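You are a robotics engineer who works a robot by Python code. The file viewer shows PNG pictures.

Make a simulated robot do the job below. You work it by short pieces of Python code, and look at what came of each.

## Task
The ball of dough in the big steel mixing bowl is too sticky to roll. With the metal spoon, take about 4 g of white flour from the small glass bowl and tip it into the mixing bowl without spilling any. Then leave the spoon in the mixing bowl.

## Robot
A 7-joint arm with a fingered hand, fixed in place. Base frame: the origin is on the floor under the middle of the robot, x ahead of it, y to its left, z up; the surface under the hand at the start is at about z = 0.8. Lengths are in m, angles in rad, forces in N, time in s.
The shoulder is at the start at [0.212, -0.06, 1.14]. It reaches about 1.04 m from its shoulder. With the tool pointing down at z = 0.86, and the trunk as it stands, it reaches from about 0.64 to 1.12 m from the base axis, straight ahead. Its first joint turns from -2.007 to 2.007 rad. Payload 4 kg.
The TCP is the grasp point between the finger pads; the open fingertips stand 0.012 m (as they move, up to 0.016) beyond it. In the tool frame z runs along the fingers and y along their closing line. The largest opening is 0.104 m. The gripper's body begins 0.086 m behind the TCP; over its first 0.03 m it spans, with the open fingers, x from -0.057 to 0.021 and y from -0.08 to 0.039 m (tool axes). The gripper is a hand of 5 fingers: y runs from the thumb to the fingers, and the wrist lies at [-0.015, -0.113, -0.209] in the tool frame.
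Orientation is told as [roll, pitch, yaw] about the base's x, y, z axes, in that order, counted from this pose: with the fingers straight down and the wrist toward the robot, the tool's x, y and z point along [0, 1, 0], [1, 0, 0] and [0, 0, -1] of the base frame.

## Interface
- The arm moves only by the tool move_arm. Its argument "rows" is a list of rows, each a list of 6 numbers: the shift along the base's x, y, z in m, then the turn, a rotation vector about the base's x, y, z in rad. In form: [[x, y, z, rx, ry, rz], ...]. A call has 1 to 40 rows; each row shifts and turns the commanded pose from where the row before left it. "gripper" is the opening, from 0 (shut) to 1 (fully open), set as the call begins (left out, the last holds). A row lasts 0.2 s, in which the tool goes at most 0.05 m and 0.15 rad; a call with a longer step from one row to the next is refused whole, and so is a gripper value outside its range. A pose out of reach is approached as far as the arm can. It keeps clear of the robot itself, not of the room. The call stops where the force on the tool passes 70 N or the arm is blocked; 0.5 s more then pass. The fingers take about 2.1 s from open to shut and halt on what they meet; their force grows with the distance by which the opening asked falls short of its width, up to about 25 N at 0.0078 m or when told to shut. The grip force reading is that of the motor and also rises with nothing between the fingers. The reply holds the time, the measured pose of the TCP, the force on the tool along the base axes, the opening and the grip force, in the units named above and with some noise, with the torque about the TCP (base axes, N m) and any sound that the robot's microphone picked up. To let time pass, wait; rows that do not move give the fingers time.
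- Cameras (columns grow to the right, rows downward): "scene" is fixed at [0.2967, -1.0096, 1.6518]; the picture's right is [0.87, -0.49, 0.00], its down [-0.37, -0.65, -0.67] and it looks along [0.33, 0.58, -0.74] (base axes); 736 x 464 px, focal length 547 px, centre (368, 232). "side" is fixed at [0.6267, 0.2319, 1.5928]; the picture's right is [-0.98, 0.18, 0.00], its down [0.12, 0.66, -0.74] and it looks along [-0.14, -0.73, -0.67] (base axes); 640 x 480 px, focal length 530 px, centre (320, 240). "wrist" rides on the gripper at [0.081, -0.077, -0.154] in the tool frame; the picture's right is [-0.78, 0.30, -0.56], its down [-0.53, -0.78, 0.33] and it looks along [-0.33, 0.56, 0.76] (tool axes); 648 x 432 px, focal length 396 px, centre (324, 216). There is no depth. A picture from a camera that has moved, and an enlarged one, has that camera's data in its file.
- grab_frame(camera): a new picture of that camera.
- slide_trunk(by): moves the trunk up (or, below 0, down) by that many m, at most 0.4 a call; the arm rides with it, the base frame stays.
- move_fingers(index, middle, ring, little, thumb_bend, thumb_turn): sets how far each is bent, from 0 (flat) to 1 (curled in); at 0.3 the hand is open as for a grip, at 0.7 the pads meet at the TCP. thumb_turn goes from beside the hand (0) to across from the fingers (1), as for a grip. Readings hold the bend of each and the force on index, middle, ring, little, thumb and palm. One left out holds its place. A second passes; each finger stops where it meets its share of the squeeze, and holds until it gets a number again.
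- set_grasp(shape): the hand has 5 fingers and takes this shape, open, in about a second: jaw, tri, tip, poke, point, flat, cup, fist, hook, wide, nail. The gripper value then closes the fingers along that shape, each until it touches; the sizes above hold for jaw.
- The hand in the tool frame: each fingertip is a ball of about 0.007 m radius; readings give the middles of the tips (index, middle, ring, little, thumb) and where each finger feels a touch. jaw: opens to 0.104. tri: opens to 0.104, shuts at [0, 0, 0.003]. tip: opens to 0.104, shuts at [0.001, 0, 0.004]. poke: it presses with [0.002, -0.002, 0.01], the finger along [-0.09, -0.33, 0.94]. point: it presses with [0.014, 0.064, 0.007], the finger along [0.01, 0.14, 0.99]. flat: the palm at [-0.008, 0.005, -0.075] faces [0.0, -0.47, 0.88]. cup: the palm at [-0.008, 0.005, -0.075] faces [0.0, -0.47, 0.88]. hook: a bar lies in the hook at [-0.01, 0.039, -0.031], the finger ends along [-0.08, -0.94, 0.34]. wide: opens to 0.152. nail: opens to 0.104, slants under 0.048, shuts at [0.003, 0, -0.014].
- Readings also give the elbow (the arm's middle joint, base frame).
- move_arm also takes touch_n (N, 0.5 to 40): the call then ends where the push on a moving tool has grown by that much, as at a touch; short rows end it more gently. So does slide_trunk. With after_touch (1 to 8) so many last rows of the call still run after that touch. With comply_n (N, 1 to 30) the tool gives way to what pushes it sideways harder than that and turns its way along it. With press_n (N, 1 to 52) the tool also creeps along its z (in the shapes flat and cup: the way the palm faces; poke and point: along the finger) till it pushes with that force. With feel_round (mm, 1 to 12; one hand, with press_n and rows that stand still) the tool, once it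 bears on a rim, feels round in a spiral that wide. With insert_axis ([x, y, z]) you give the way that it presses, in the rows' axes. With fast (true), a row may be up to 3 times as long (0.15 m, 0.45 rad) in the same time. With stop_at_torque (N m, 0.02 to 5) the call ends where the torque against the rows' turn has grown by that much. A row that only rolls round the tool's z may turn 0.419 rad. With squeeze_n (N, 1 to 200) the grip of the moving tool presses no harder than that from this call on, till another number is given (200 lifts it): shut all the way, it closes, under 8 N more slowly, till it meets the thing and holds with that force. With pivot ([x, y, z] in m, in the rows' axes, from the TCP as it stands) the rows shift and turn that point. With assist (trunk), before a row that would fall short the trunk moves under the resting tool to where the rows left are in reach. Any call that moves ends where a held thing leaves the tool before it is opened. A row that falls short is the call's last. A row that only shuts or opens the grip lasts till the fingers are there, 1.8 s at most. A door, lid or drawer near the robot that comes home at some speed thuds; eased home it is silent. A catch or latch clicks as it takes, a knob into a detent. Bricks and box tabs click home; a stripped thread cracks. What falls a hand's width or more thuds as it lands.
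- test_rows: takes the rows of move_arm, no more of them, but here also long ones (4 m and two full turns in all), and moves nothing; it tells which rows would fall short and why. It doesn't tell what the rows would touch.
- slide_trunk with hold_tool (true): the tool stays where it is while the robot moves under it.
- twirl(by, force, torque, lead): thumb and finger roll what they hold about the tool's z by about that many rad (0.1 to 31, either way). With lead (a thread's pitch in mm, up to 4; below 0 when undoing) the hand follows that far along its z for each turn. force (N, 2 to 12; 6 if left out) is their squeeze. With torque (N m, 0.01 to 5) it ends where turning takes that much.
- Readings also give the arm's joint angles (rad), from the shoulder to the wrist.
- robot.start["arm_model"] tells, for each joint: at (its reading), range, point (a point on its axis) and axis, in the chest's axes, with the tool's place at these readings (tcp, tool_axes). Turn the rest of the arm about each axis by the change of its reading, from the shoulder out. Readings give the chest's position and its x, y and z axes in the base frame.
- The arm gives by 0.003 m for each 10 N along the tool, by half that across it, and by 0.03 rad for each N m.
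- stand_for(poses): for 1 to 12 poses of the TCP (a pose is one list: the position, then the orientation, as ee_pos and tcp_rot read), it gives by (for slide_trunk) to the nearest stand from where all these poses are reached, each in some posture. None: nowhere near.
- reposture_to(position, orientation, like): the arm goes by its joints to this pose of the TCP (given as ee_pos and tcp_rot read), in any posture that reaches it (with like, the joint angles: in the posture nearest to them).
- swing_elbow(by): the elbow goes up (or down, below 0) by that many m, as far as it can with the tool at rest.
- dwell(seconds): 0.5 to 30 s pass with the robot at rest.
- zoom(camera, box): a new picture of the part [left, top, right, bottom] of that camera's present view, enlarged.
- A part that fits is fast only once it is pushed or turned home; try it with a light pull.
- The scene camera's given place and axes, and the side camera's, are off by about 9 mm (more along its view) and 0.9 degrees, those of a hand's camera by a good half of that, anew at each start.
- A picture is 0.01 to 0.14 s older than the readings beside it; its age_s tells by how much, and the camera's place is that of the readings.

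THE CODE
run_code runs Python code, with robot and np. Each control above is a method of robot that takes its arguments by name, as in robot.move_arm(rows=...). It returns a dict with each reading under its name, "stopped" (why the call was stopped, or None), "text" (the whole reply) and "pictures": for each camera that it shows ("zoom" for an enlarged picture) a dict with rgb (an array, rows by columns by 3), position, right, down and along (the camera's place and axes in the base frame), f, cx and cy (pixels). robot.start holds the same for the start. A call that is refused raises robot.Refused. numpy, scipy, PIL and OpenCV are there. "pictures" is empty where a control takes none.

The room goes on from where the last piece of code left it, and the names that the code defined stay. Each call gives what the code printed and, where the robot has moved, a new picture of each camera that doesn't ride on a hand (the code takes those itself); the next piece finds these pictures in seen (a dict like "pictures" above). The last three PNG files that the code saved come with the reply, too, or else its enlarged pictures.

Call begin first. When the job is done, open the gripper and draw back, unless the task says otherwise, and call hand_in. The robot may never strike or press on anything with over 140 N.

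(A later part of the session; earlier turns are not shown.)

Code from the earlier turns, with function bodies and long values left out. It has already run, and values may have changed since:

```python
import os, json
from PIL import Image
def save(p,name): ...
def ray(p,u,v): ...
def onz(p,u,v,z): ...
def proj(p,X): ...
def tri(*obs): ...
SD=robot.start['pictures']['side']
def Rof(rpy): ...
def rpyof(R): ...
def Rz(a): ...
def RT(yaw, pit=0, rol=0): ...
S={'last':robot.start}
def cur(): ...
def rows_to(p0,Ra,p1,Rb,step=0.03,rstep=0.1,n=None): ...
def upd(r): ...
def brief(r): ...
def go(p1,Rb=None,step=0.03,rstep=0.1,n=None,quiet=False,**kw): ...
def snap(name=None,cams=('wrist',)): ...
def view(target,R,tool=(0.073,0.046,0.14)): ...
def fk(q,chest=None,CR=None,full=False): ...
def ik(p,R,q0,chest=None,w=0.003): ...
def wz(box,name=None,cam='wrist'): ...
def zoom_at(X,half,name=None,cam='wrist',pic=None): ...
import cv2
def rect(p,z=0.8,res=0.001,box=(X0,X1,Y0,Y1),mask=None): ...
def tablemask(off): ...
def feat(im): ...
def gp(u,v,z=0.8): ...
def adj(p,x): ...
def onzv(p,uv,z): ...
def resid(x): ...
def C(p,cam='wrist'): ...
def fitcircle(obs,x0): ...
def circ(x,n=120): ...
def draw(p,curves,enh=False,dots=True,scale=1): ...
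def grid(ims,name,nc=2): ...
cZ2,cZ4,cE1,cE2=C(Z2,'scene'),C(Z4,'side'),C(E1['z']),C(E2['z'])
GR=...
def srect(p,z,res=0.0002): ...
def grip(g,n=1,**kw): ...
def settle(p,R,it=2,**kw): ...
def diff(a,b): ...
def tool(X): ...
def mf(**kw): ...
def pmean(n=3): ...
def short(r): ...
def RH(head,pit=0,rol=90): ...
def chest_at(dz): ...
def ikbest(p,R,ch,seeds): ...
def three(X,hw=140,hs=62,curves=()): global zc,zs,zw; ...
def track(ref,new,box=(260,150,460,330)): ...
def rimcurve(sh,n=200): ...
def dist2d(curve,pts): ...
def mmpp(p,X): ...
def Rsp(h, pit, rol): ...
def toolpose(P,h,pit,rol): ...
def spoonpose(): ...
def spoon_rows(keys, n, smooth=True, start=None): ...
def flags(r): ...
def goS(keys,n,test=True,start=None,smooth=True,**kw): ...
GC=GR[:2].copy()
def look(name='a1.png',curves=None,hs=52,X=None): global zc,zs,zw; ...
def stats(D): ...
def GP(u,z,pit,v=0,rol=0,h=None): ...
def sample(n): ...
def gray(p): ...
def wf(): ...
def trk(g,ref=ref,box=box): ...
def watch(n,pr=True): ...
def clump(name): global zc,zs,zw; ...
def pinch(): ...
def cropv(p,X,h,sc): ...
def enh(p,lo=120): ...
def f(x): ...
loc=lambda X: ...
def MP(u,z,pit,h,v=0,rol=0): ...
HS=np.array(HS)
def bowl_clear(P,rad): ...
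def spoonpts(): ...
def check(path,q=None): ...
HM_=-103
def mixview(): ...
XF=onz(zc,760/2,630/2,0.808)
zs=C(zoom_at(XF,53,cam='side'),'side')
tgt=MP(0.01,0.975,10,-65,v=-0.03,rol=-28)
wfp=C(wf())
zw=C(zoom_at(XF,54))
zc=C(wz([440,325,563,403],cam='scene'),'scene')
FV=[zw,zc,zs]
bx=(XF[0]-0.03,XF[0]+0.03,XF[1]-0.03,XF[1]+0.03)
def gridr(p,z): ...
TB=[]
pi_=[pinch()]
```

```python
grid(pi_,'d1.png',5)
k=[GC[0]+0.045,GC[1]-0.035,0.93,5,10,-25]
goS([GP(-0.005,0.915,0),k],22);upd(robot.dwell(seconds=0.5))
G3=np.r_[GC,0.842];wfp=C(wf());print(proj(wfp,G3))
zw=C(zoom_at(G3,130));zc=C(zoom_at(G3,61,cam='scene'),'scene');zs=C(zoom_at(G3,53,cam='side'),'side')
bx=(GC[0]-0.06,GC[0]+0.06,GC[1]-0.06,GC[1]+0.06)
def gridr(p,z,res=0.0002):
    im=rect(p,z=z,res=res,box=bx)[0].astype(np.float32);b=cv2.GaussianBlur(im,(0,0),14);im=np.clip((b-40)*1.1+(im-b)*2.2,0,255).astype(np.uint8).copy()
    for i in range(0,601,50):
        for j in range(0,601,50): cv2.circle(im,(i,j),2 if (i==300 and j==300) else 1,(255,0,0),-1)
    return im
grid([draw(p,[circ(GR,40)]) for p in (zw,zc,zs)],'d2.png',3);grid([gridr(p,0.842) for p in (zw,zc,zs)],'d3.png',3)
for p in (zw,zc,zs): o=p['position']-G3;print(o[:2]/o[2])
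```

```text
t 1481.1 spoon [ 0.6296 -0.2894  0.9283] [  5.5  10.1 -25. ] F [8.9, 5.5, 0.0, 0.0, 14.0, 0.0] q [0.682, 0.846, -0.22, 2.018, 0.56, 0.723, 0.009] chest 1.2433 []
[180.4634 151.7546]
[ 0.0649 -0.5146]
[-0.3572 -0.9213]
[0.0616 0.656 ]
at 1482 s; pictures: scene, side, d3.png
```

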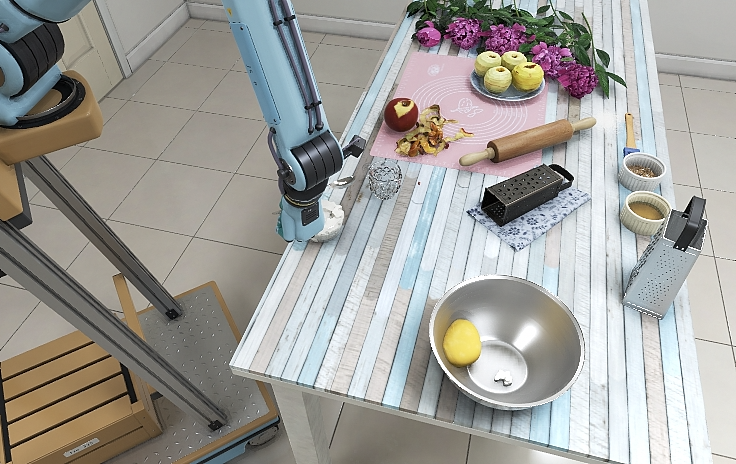

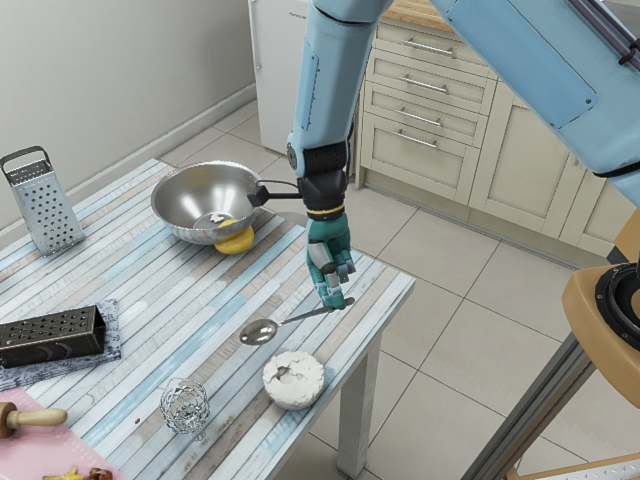

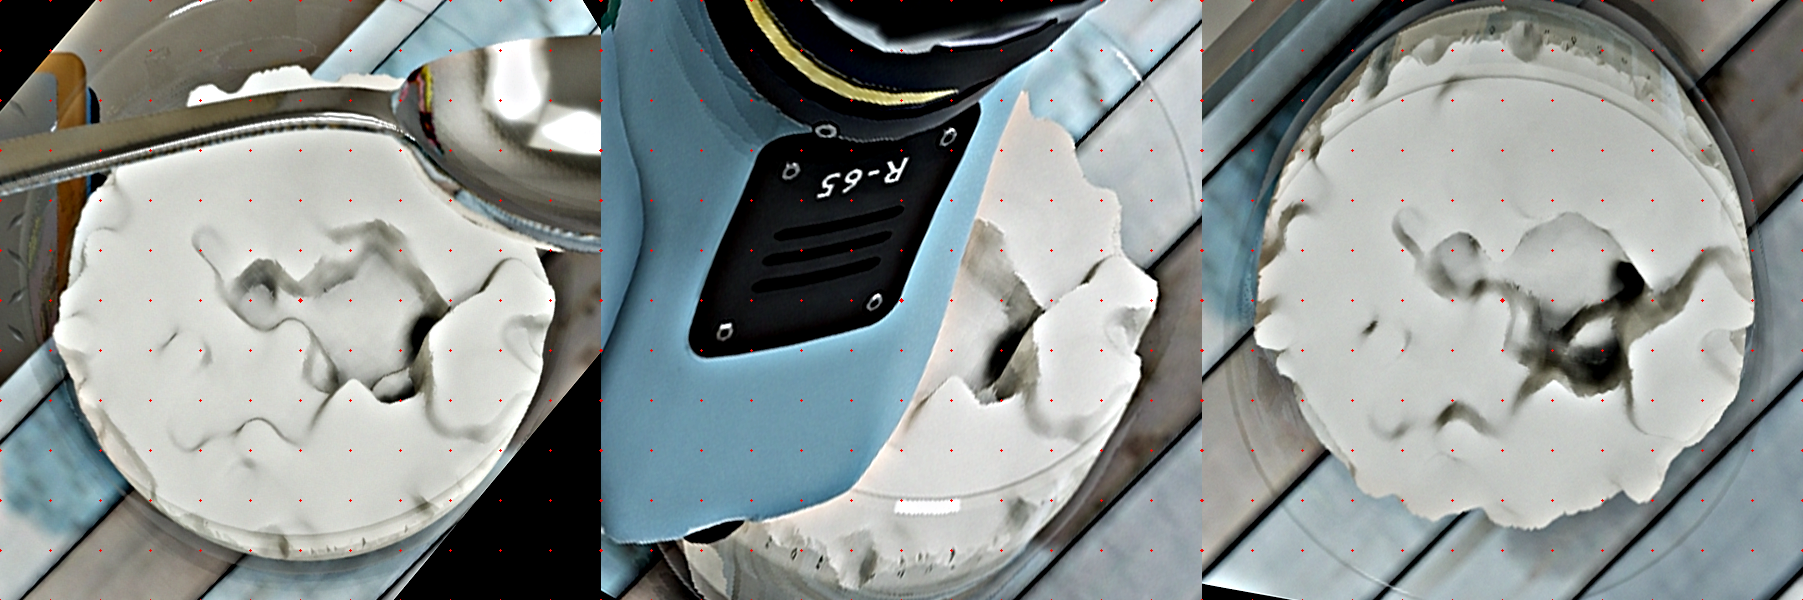

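```python
cupx,er=fitcircle([(cZ2,[(480,50),(500,15),(555,2),(610,22),(633,70),(600,95),(550,97),(500,82)]),(C(SD,'side'),[(165,392),(184,378),(206,392),(186,408)])],[0.76,-0.18,0.88,0.035]);print('cup',cupx,er)
HD=52;V=0.003
pA=[GP(-0.01,0.92,25,V),GP(-0.022,0.892,58,V),GP(-0.031,0.877,70,V)]
pB=[GP(-0.021,0.848,61,V)];pC=[GP(-0.016,0.838,53,V),GP(-0.008,0.833,42,V)];pD=[GP(-0.001,0.834,31,V),GP(0.0,0.845,16,V)];pE=[GP(0,0.858,5,V),GP(-0.003,0.872,0,V),GP(-0.013,0.877,-3,-0.002)]
q=np.array(S['last']['joint angles'])
for k in pA+pB+pC+pD+pE:
    p,R=toolpose(k[:3],*k[3:]);q,e=ik(p,R,q);Hc=p+HS[:,:3]@R.T
    dc=np.hypot(np.maximum(np.linalg.norm(Hc[:,:2]-cupx[:2],axis=1)-cupx[3]-0.012,0),np.maximum(Hc[:,2]-cupx[2],0))-HS[:,3]
    print(np.round(k,3),q.round(2),round(e,3),'cup',dc.min().round(3),'mix',bowl_clear(Hc,HS[:,3]).min().round(3),'z',(Hc[:,2]-HS[:,3]).min().round(3))
print(robot.test_rows(rows=spoon_rows(pA+pB+pC+pD+pE,40)[0])['text'])
```

```text
cup [ 0.4322 -0.3539  1.6398  0.6496] 0.0005045874481739895
[ 0.575 -0.261  0.92  52.    25.     0.   ] [ 0.5   1.12 -0.31  1.51  0.04  1.36 -0.04] 0.0 cup -0.06 mix 0.159 z 0.934
[ 0.567 -0.271  0.892 52.    58.     0.   ] [ 0.18  1.2  -0.56  1.49 -0.03  1.5   0.34] 0.0 cup -0.06 mix 0.199 z 0.961
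[ 0.562 -0.278  0.877 52.    70.     0.   ] [ 0.08  1.29 -0.66  1.44 -0.02  1.59  0.44] 0.0 cup -0.06 mix 0.205 z 0.948
[ 0.568 -0.27   0.848 52.    61.     0.   ] [ 0.16  1.3  -0.57  1.43  0.01  1.5   0.38] 0.0 cup -0.06 mix 0.184 z 0.921
[ 0.571 -0.266  0.838 52.    53.     0.   ] [ 0.24  1.29 -0.5   1.43  0.01  1.43  0.31] 0.0 cup -0.06 mix 0.169 z 0.9
[ 0.576 -0.26   0.833 52.    42.     0.   ] [ 0.35  1.27 -0.4   1.43  0.02  1.36  0.2 ] 0.0 cup -0.06 mix 0.148 z 0.878
[ 0.58  -0.254  0.834 52.    31.     0.   ] [ 0.47  1.27 -0.29  1.42  0.03  1.31  0.09] 0.0 cup -0.06 mix 0.122 z 0.86
[ 0.581 -0.253  0.845 52.    16.     0.   ] [ 0.62  1.29 -0.17  1.39  0.05  1.29 -0.1 ] 0.0 cup -0.06 mix 0.088 z 0.841
[ 0.581 -0.253  0.858 52.     5.     0.   ] [ 0.72  1.32 -0.08  1.35  0.07  1.3  -0.23] 0.0 cup -0.06 mix 0.065 z 0.827
[ 0.579 -0.256  0.872 52.     0.     0.   ] [ 0.77  1.32 -0.05  1.35  0.08  1.31 -0.3 ] 0.0 cup -0.06 mix 0.06 z 0.828
[ 0.577 -0.267  0.877 52.    -3.     0.   ] [ 0.8   1.34 -0.03  1.31  0.08  1.34 -0.35] 0.0 cup -0.06 mix 0.05 z 0.825
every row is in reach
fingertips at the last pose, as now bent (base frame): [[0.503, -0.359, 0.862], [0.493, -0.373, 0.857], [0.533, -0.431, 0.869], [0.53, -0.443, 0.868], [0.496, -0.368, 0.87]]
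at 1482 s; pictures: scene, side
```

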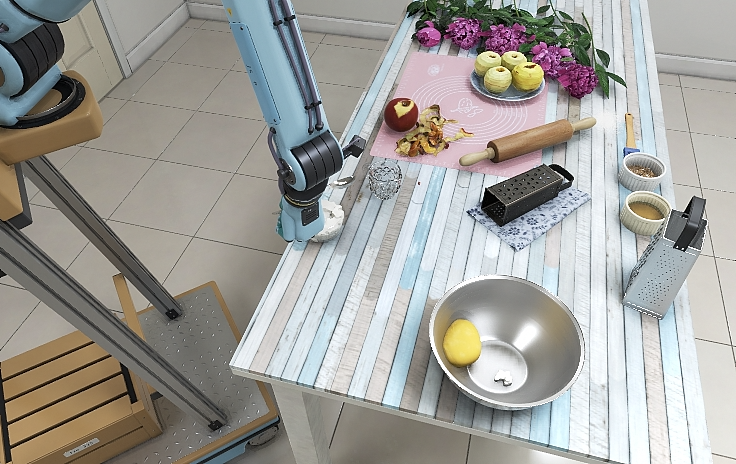

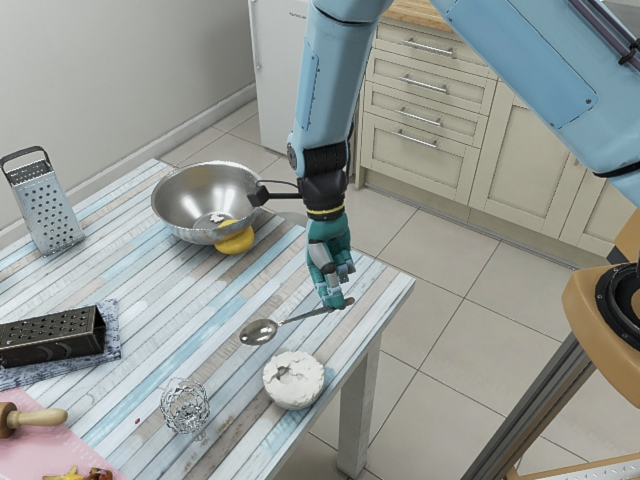

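```python
cc,er=tri((cZ2,556,50),(C(SD,'side'),184,398));cupx=np.r_[cc,0.036];cupx[2]+=0.005;print('cup',cupx,er)
HD=45;V=0.005
pA=[GP(-0.01,0.92,25,V),GP(-0.022,0.892,58,V),GP(-0.030,0.877,70,V)]
pB=[GP(-0.021,0.848,61,V)];pC=[GP(-0.016,0.838,53,V),GP(-0.008,0.833,42,V)];pD=[GP(-0.001,0.834,31,V),GP(0.0,0.845,16,V)];pE=[GP(0,0.858,5,V),GP(-0.003,0.872,0,V),GP(-0.013,0.877,-3,-0.002)]
q=np.array(S['last']['joint angles']);mn=1
for k in pA+pB+pC+pD+pE:
    p,R=toolpose(k[:3],*k[3:]);q,e=ik(p,R,q);Hc=p+HS[:,:3]@R.T
    dc=np.hypot(np.maximum(np.linalg.norm(Hc[:,:2]-cupx[:2],axis=1)-cupx[3]-0.012,0),np.maximum(Hc[:,2]-cupx[2],0))-HS[:,3]
    print(np.round(k,3),round(e,3),'cup',dc.min().round(3),'mix',bowl_clear(Hc,HS[:,3]).min().round(3),'z',(Hc[:,2]-HS[:,3]).min().round(3));mn=min(mn,dc.min())
if mn>0.025:
    goS(pA,34);upd(robot.dwell(seconds=0.5));look('e1.png')
```

```text
cup [ 0.756  -0.2288  0.8708  0.036 ] [0.001, 0.001]
[ 0.573 -0.259  0.92  45.    25.     0.   ] 0.0 cup 0.187 mix 0.17 z 0.934
[ 0.564 -0.267  0.892 45.    58.     0.   ] 0.0 cup 0.123 mix 0.203 z 0.961
[ 0.559 -0.273  0.877 45.    70.     0.   ] 0.0 cup 0.091 mix 0.209 z 0.948
[ 0.565 -0.267  0.848 45.    61.     0.   ] 0.0 cup 0.079 mix 0.18 z 0.921
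[ 0.568 -0.263  0.838 45.    53.     0.   ] 0.0 cup 0.084 mix 0.161 z 0.9
[ 0.574 -0.257  0.833 45.    42.     0.   ] 0.0 cup 0.095 mix 0.139 z 0.878
[ 0.579 -0.253  0.834 45.    31.     0.   ] 0.0 cup 0.109 mix 0.117 z 0.86
[ 0.58  -0.252  0.845 45.    16.     0.   ] 0.0 cup 0.137 mix 0.089 z 0.841
[ 0.58  -0.252  0.858 45.     5.     0.   ] 0.0 cup 0.158 mix 0.071 z 0.827
[ 0.578 -0.254  0.872 45.     0.     0.   ] 0.0 cup 0.173 mix 0.068 z 0.828
[ 0.576 -0.266  0.877 45.    -3.     0.   ] 0.0 cup 0.188 mix 0.058 z 0.825
t 1488.6 spoon [ 0.5588 -0.2729  0.8802] [44.2 69.6 -0.8] F [8.8, 5.7, 0.1, 0.0, 14.2, 0.2] q [0.178, 1.23, -0.546, 1.47, -0.035, 1.62, 0.56] chest 1.242 []
at 1489 s; pictures: scene, side, e1.png
```

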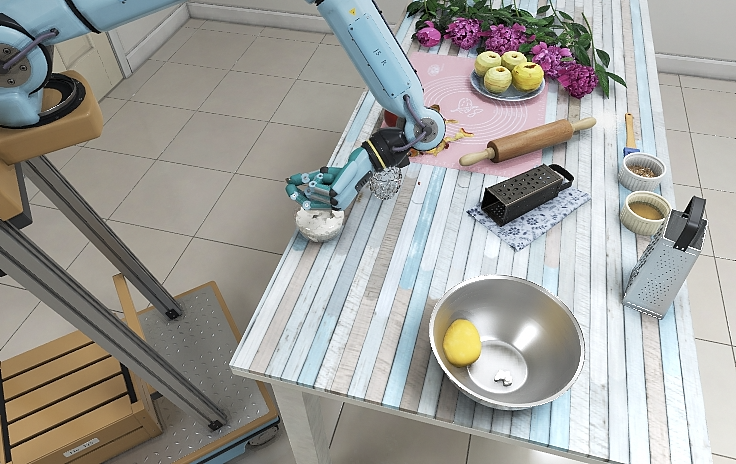

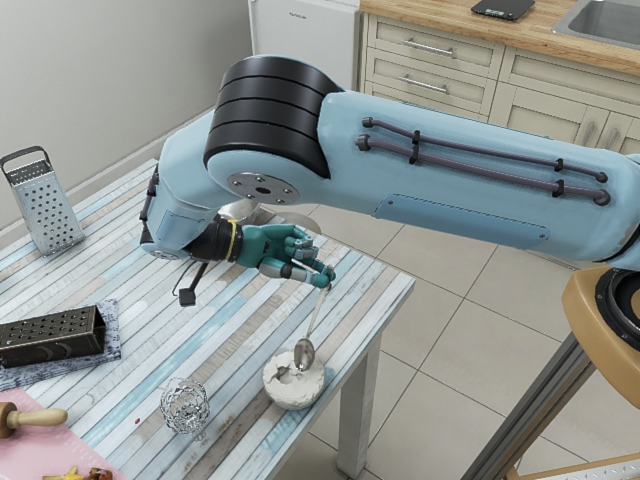

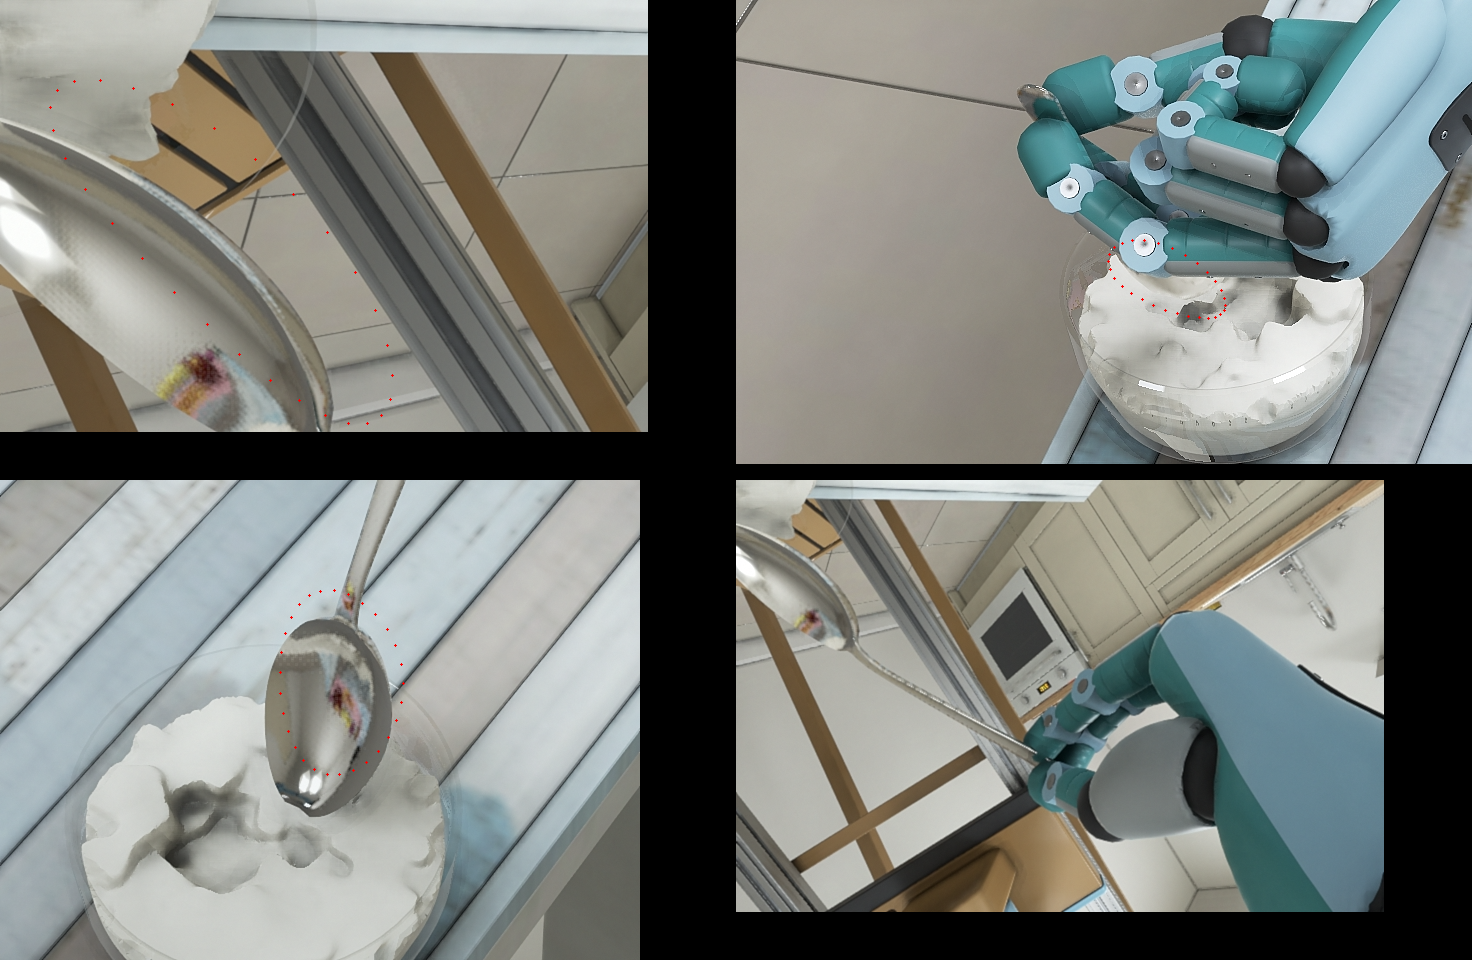

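```python
goS([GP(-0.034,0.874,70,V),GP(-0.026,0.846,62,V)],26);look('e1.png')
goS([GP(-0.020,0.836,54,V),GP(-0.012,0.831,43,V)],26);look('e2.png');print(brief(S['last']))
```

```text
t 1494.6 spoon [ 0.5622 -0.2697  0.8447] [45.8 62.5  0.5] F [7.9, 6.3, 0.0, 0.0, 14.2, 0.1] q [0.237, 1.271, -0.494, 1.45, -0.005, 1.532, 0.492] chest 1.242 []
t 1504.1 spoon [ 0.5705 -0.2605  0.8318] [45.  42.5 -0. ] F [7.2, 6.9, 0.0, 0.0, 14.1, 0.0] q [0.398, 1.253, -0.377, 1.478, 0.059, 1.36, 0.265] chest 1.242 []
{'stopped': None, 'time': 1504.1, 'ee_pos': [0.5017, -0.3332, 0.9132], 'tcp_rot': [-1.413, 1.03, -2.152], 'contact_force': [0.4, 0.0, -0.5], 'wrist_torque': [0.04, -0.01, 0.01], 'grip_width': 0.0, 'grasp_force': 13.8, 'finger forces': [7.2, 6.9, 0.0, 0.0, 14.1, 0.0], 'joint angles': [0.398, 1.253, -0.377, 1.478, 0.059, 1.36, 0.265]}
at 1507 s; pictures: scene, side, e1.png, e2.png
```

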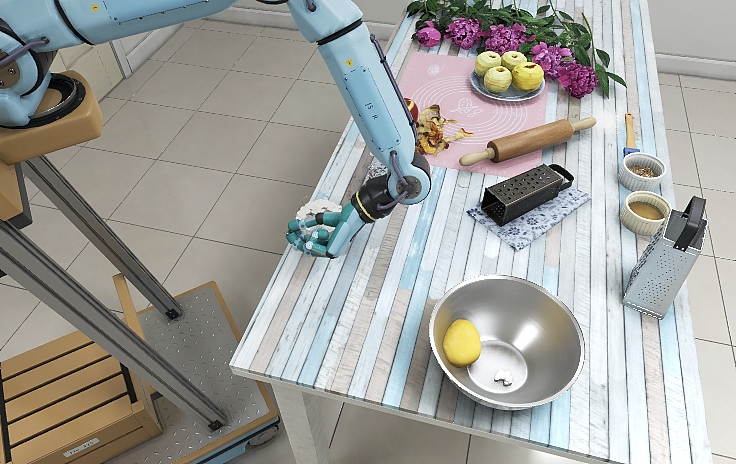

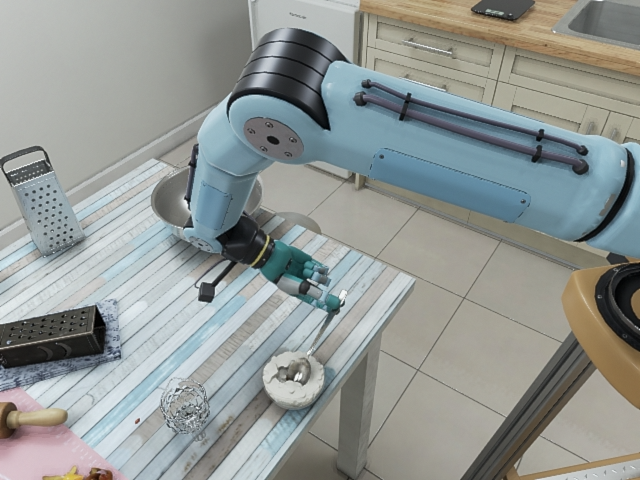

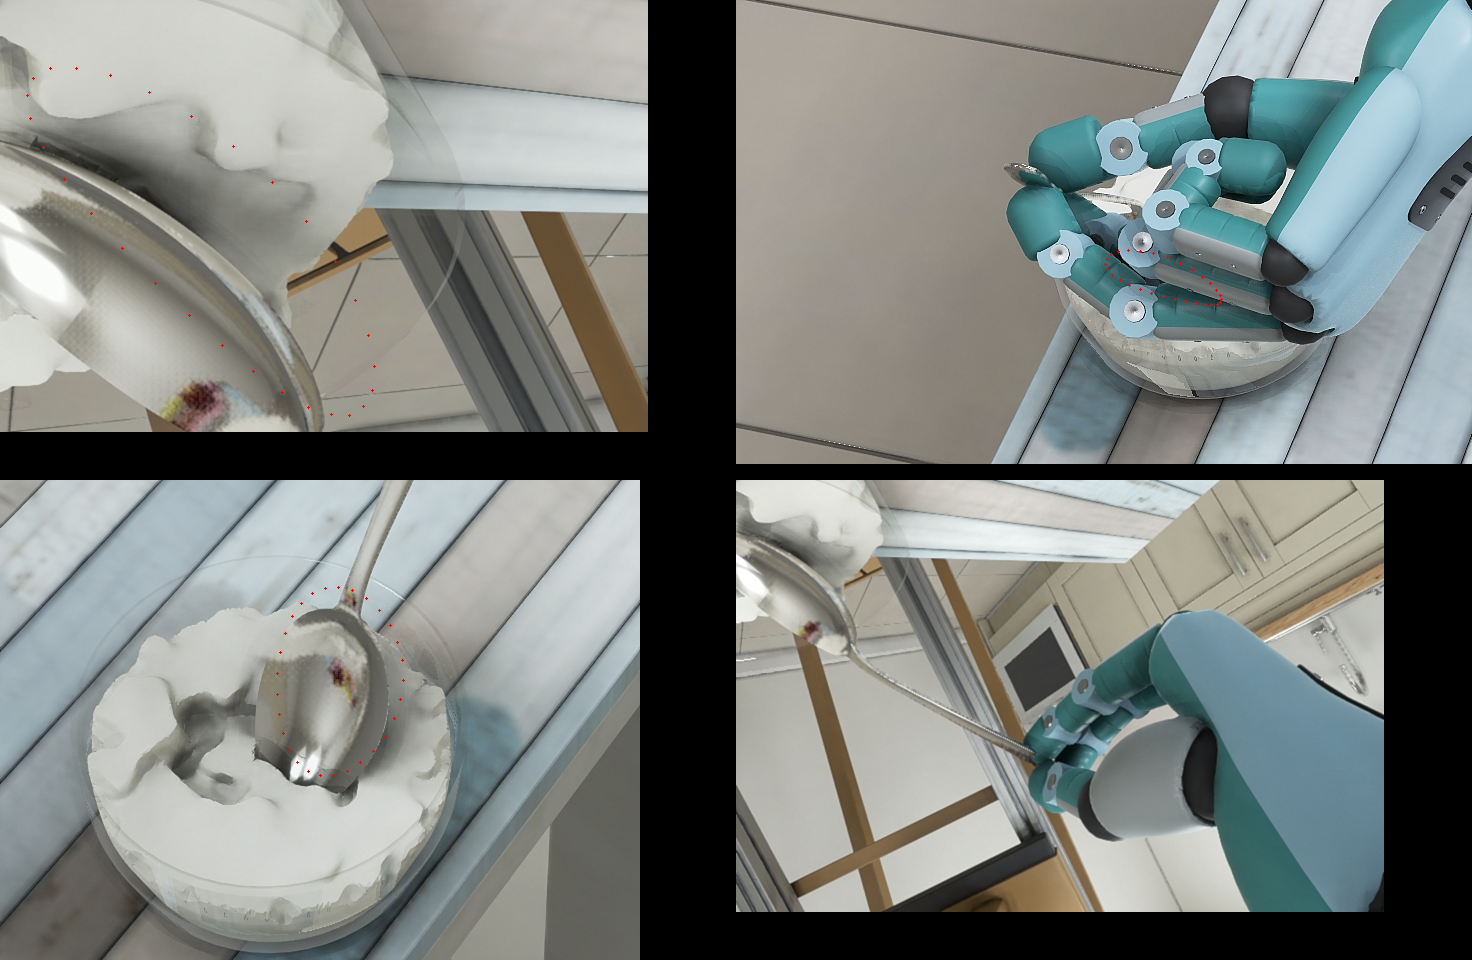

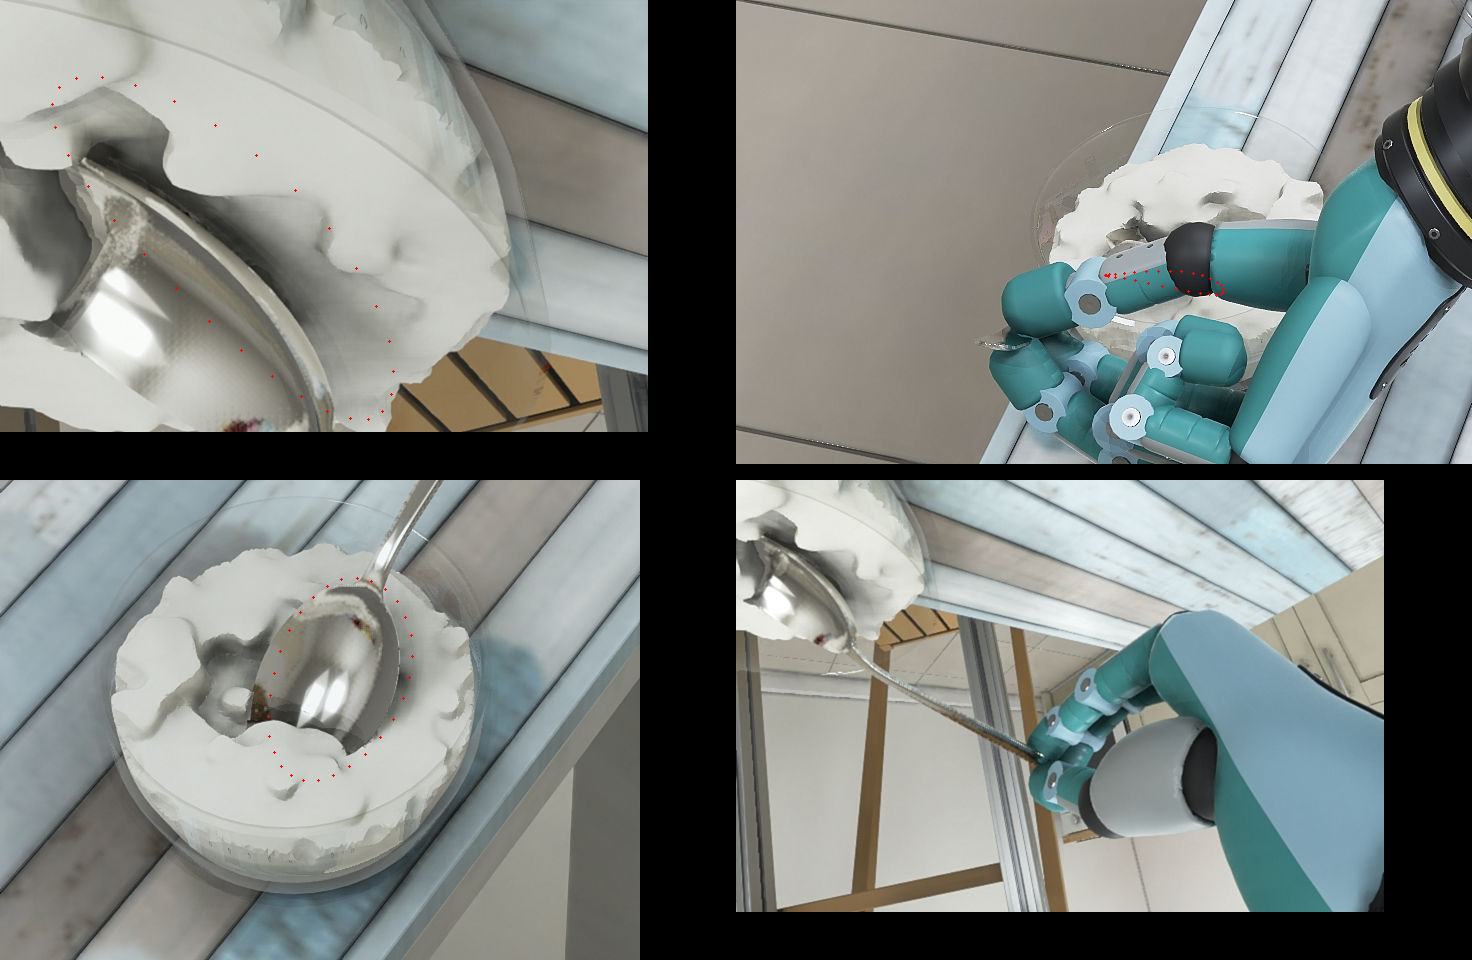

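```python
goS([GP(-0.006,0.8245,42,V),GP(-0.003,0.826,35,V)],22);look('e1.png');print(brief(S['last']))
```

```text
t 1514.8 spoon [ 0.5759 -0.2542  0.8248] [44.9 35.1 -0.2] F [5.9, 8.2, 0.1, 0.0, 14.1, 0.1] q [0.461, 1.264, -0.325, 1.473, 0.087, 1.307, 0.176] chest 1.242 []
{'stopped': None, 'time': 1514.8, 'ee_pos': [0.5002, -0.3337, 0.8925], 'tcp_rot': [-1.341, 1.156, -2.087], 'contact_force': [0.4, 0.5, 0.7], 'wrist_torque': [0.03, -0.04, -0.02], 'grip_width': 0.0, 'grasp_force': 14.5, 'finger forces': [5.9, 8.2, 0.1, 0.0, 14.1, 0.1], 'joint angles': [0.461, 1.264, -0.325, 1.473, 0.087, 1.307, 0.176]}
at 1518 s; pictures: scene, side, e1.png
```

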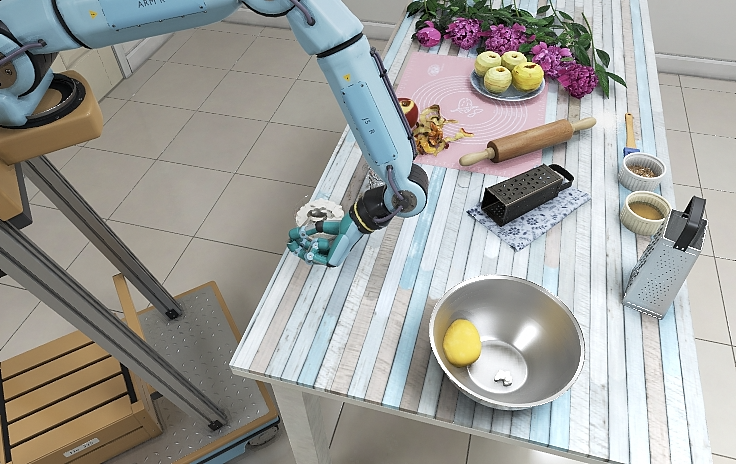

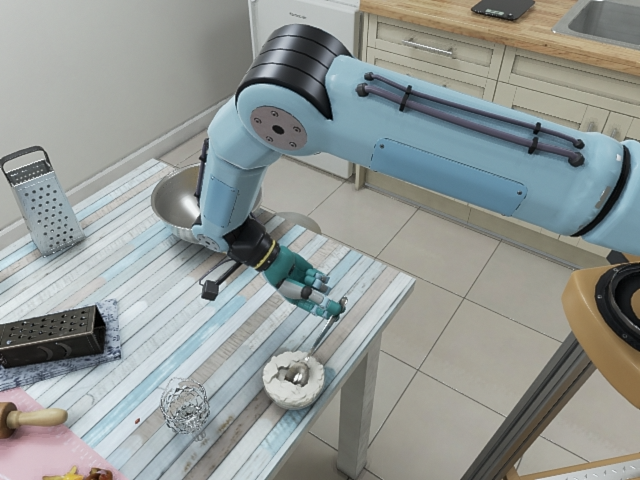

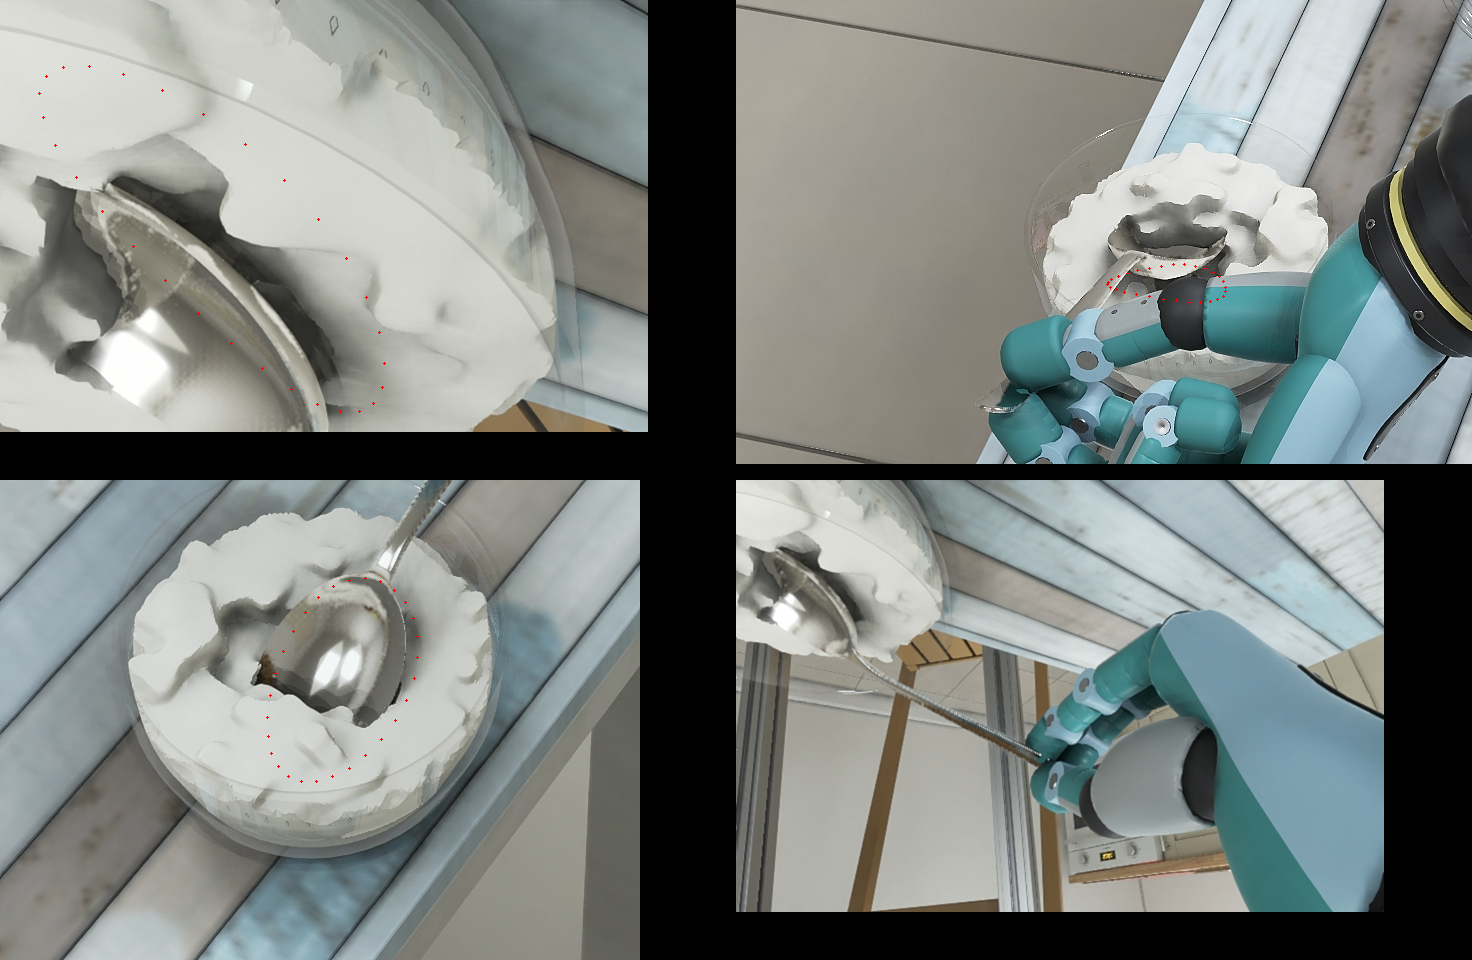

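```python
goS([GP(-0.002,0.835,26,V),GP(-0.001,0.845,17,V),GP(-0.001,0.858,6,0.003)],30);look('e1.png',curves=[])
goS([GP(-0.005,0.87,0,0.001),GP(-0.013,0.877,-3,-0.002)],20);upd(robot.dwell(seconds=1));look('e2.png',curves=[])
```

```text
t 1527.0 spoon [ 0.5815 -0.2521  0.8574] [45.   6.1  0.2] F [8.6, 6.4, 0.0, 0.0, 14.2, 0.1] q [0.726, 1.292, -0.129, 1.431, 0.166, 1.258, -0.213] chest 1.242 []
t 1531.3 spoon [ 0.5748 -0.268   0.876 ] [44.9 -3.1 -0.2] F [8.9, 5.7, 0.0, 0.0, 13.8, 0.0] q [0.82, 1.311, -0.073, 1.395, 0.182, 1.286, -0.346] chest 1.2433 []
at 1532 s; pictures: scene, side, e1.png, e2.png
```

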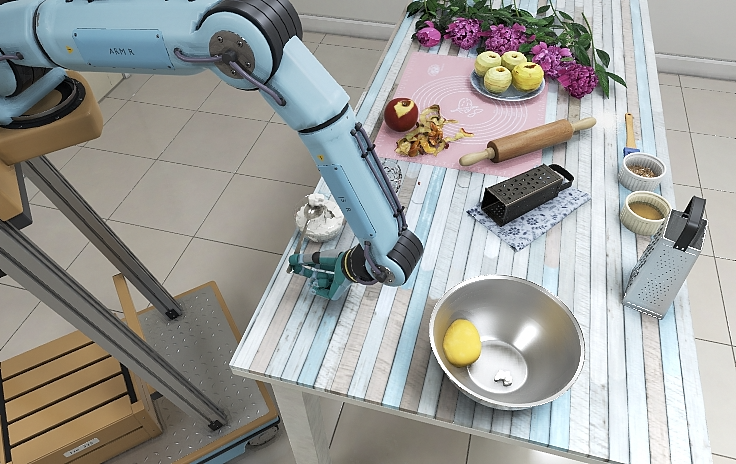

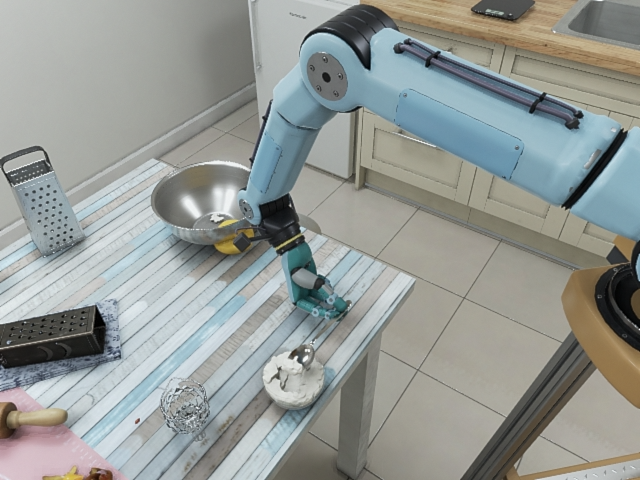

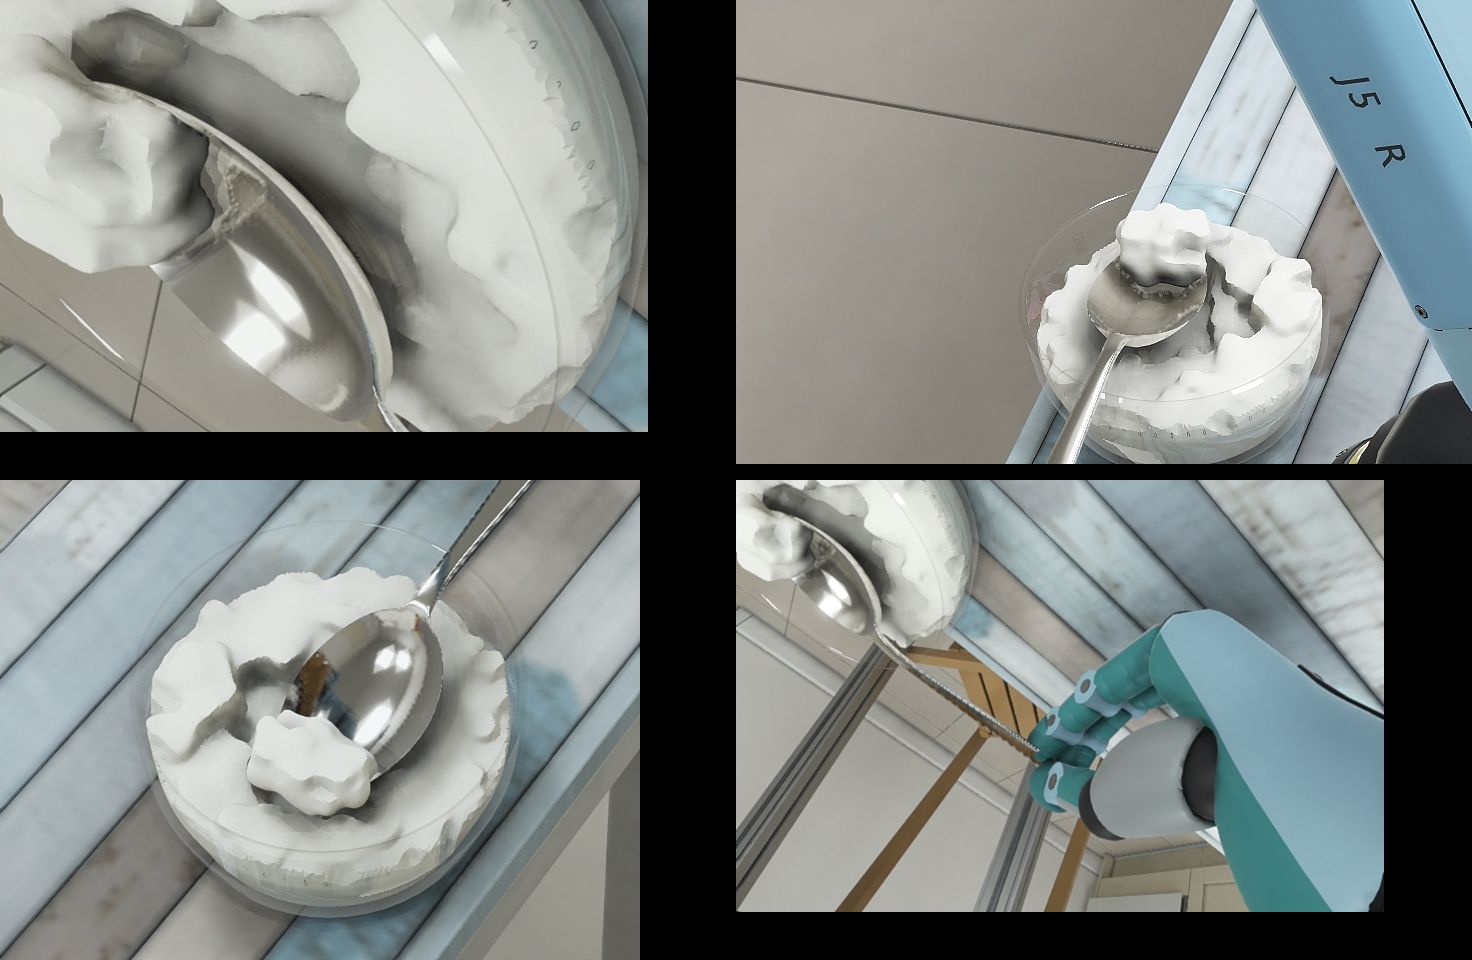

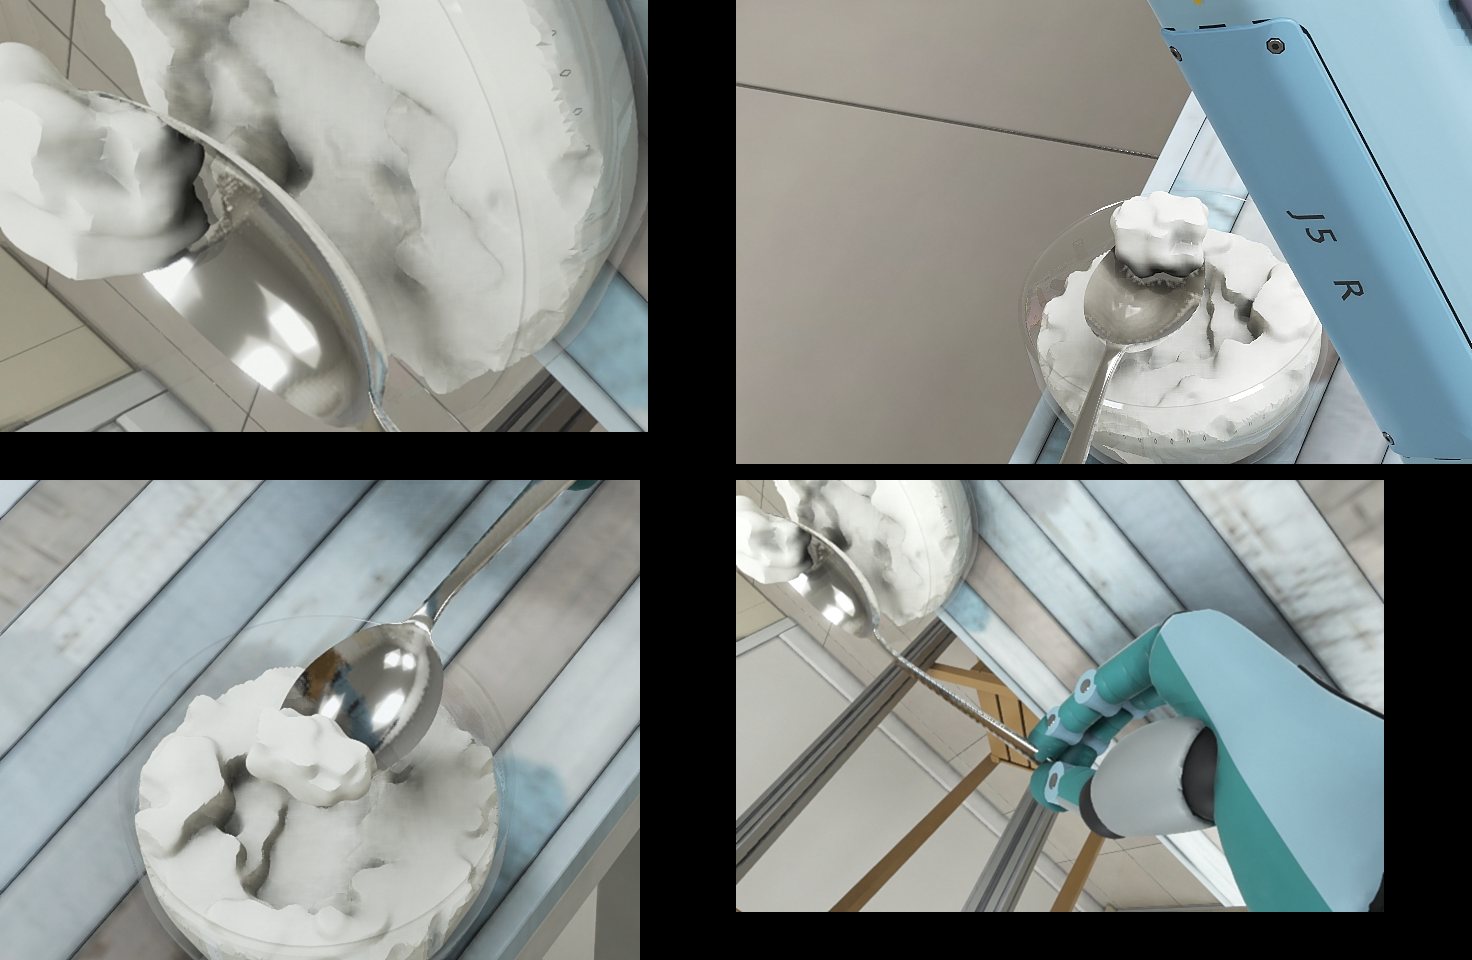

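```python
keys=[GP(-0.013,0.884,-4,-0.002,h=h) for h in (35,20,5,-10)]+[GP(-0.013,0.878,-3,-0.002,h=-25)]
goS(keys,36);HD=-25
upd(robot.dwell(seconds=1))
i0=clump(None);L2=[];pi_=[pinch()]
for k in range(2):
    D=sample(250);stats(D);L2.append(D);pi_.append(pinch())
    if len(D)<250: break
stats(np.vstack(L2));i1=clump(None);grid(i0+i1,'f1.png',3);grid(pi_,'f2.png',3)
```

```text
t 1539.9 spoon [ 0.5696 -0.2509  0.879 ] [-24.8  -3.1   0. ] F [8.2, 5.4, 0.1, 0.1, 13.1, 0.0] q [1.447, 1.227, 0.281, 2.278, 1.131, 0.436, -0.611] chest 1.2402 []
n 250 dt 77.1 Fz -0.4538+-0.0182 Twrist 0.0450+-0.0013 Tfing 0.0404+-0.0006 idx 8.5268+-0.0215 mid 5.2544+-0.0266 th 13.2884+-0.0387 x [ 0.0092 -0.0076 -0.0001] z [0.004  0.0035 0.0039]
n 250 dt 76.8 Fz -0.4580+-0.0190 Twrist 0.0478+-0.0013 Tfing 0.0460+-0.0005 idx 8.4824+-0.0349 mid 4.9012+-0.0253 th 12.8548+-0.0313 x [ 0.009  -0.0082 -0.0007] z [0.004  0.004  0.0039]
n 500 dt 154.2 Fz -0.4559+-0.0131 Twrist 0.0464+-0.0009 Tfing 0.0432+-0.0004 idx 8.5046+-0.0205 mid 5.0778+-0.0200 th 13.0716+-0.0267 x [ 0.0091 -0.0079 -0.0004] z [0.004  0.0037 0.0039]
at 1695 s; pictures: scene, side, f1.png, f2.png
```

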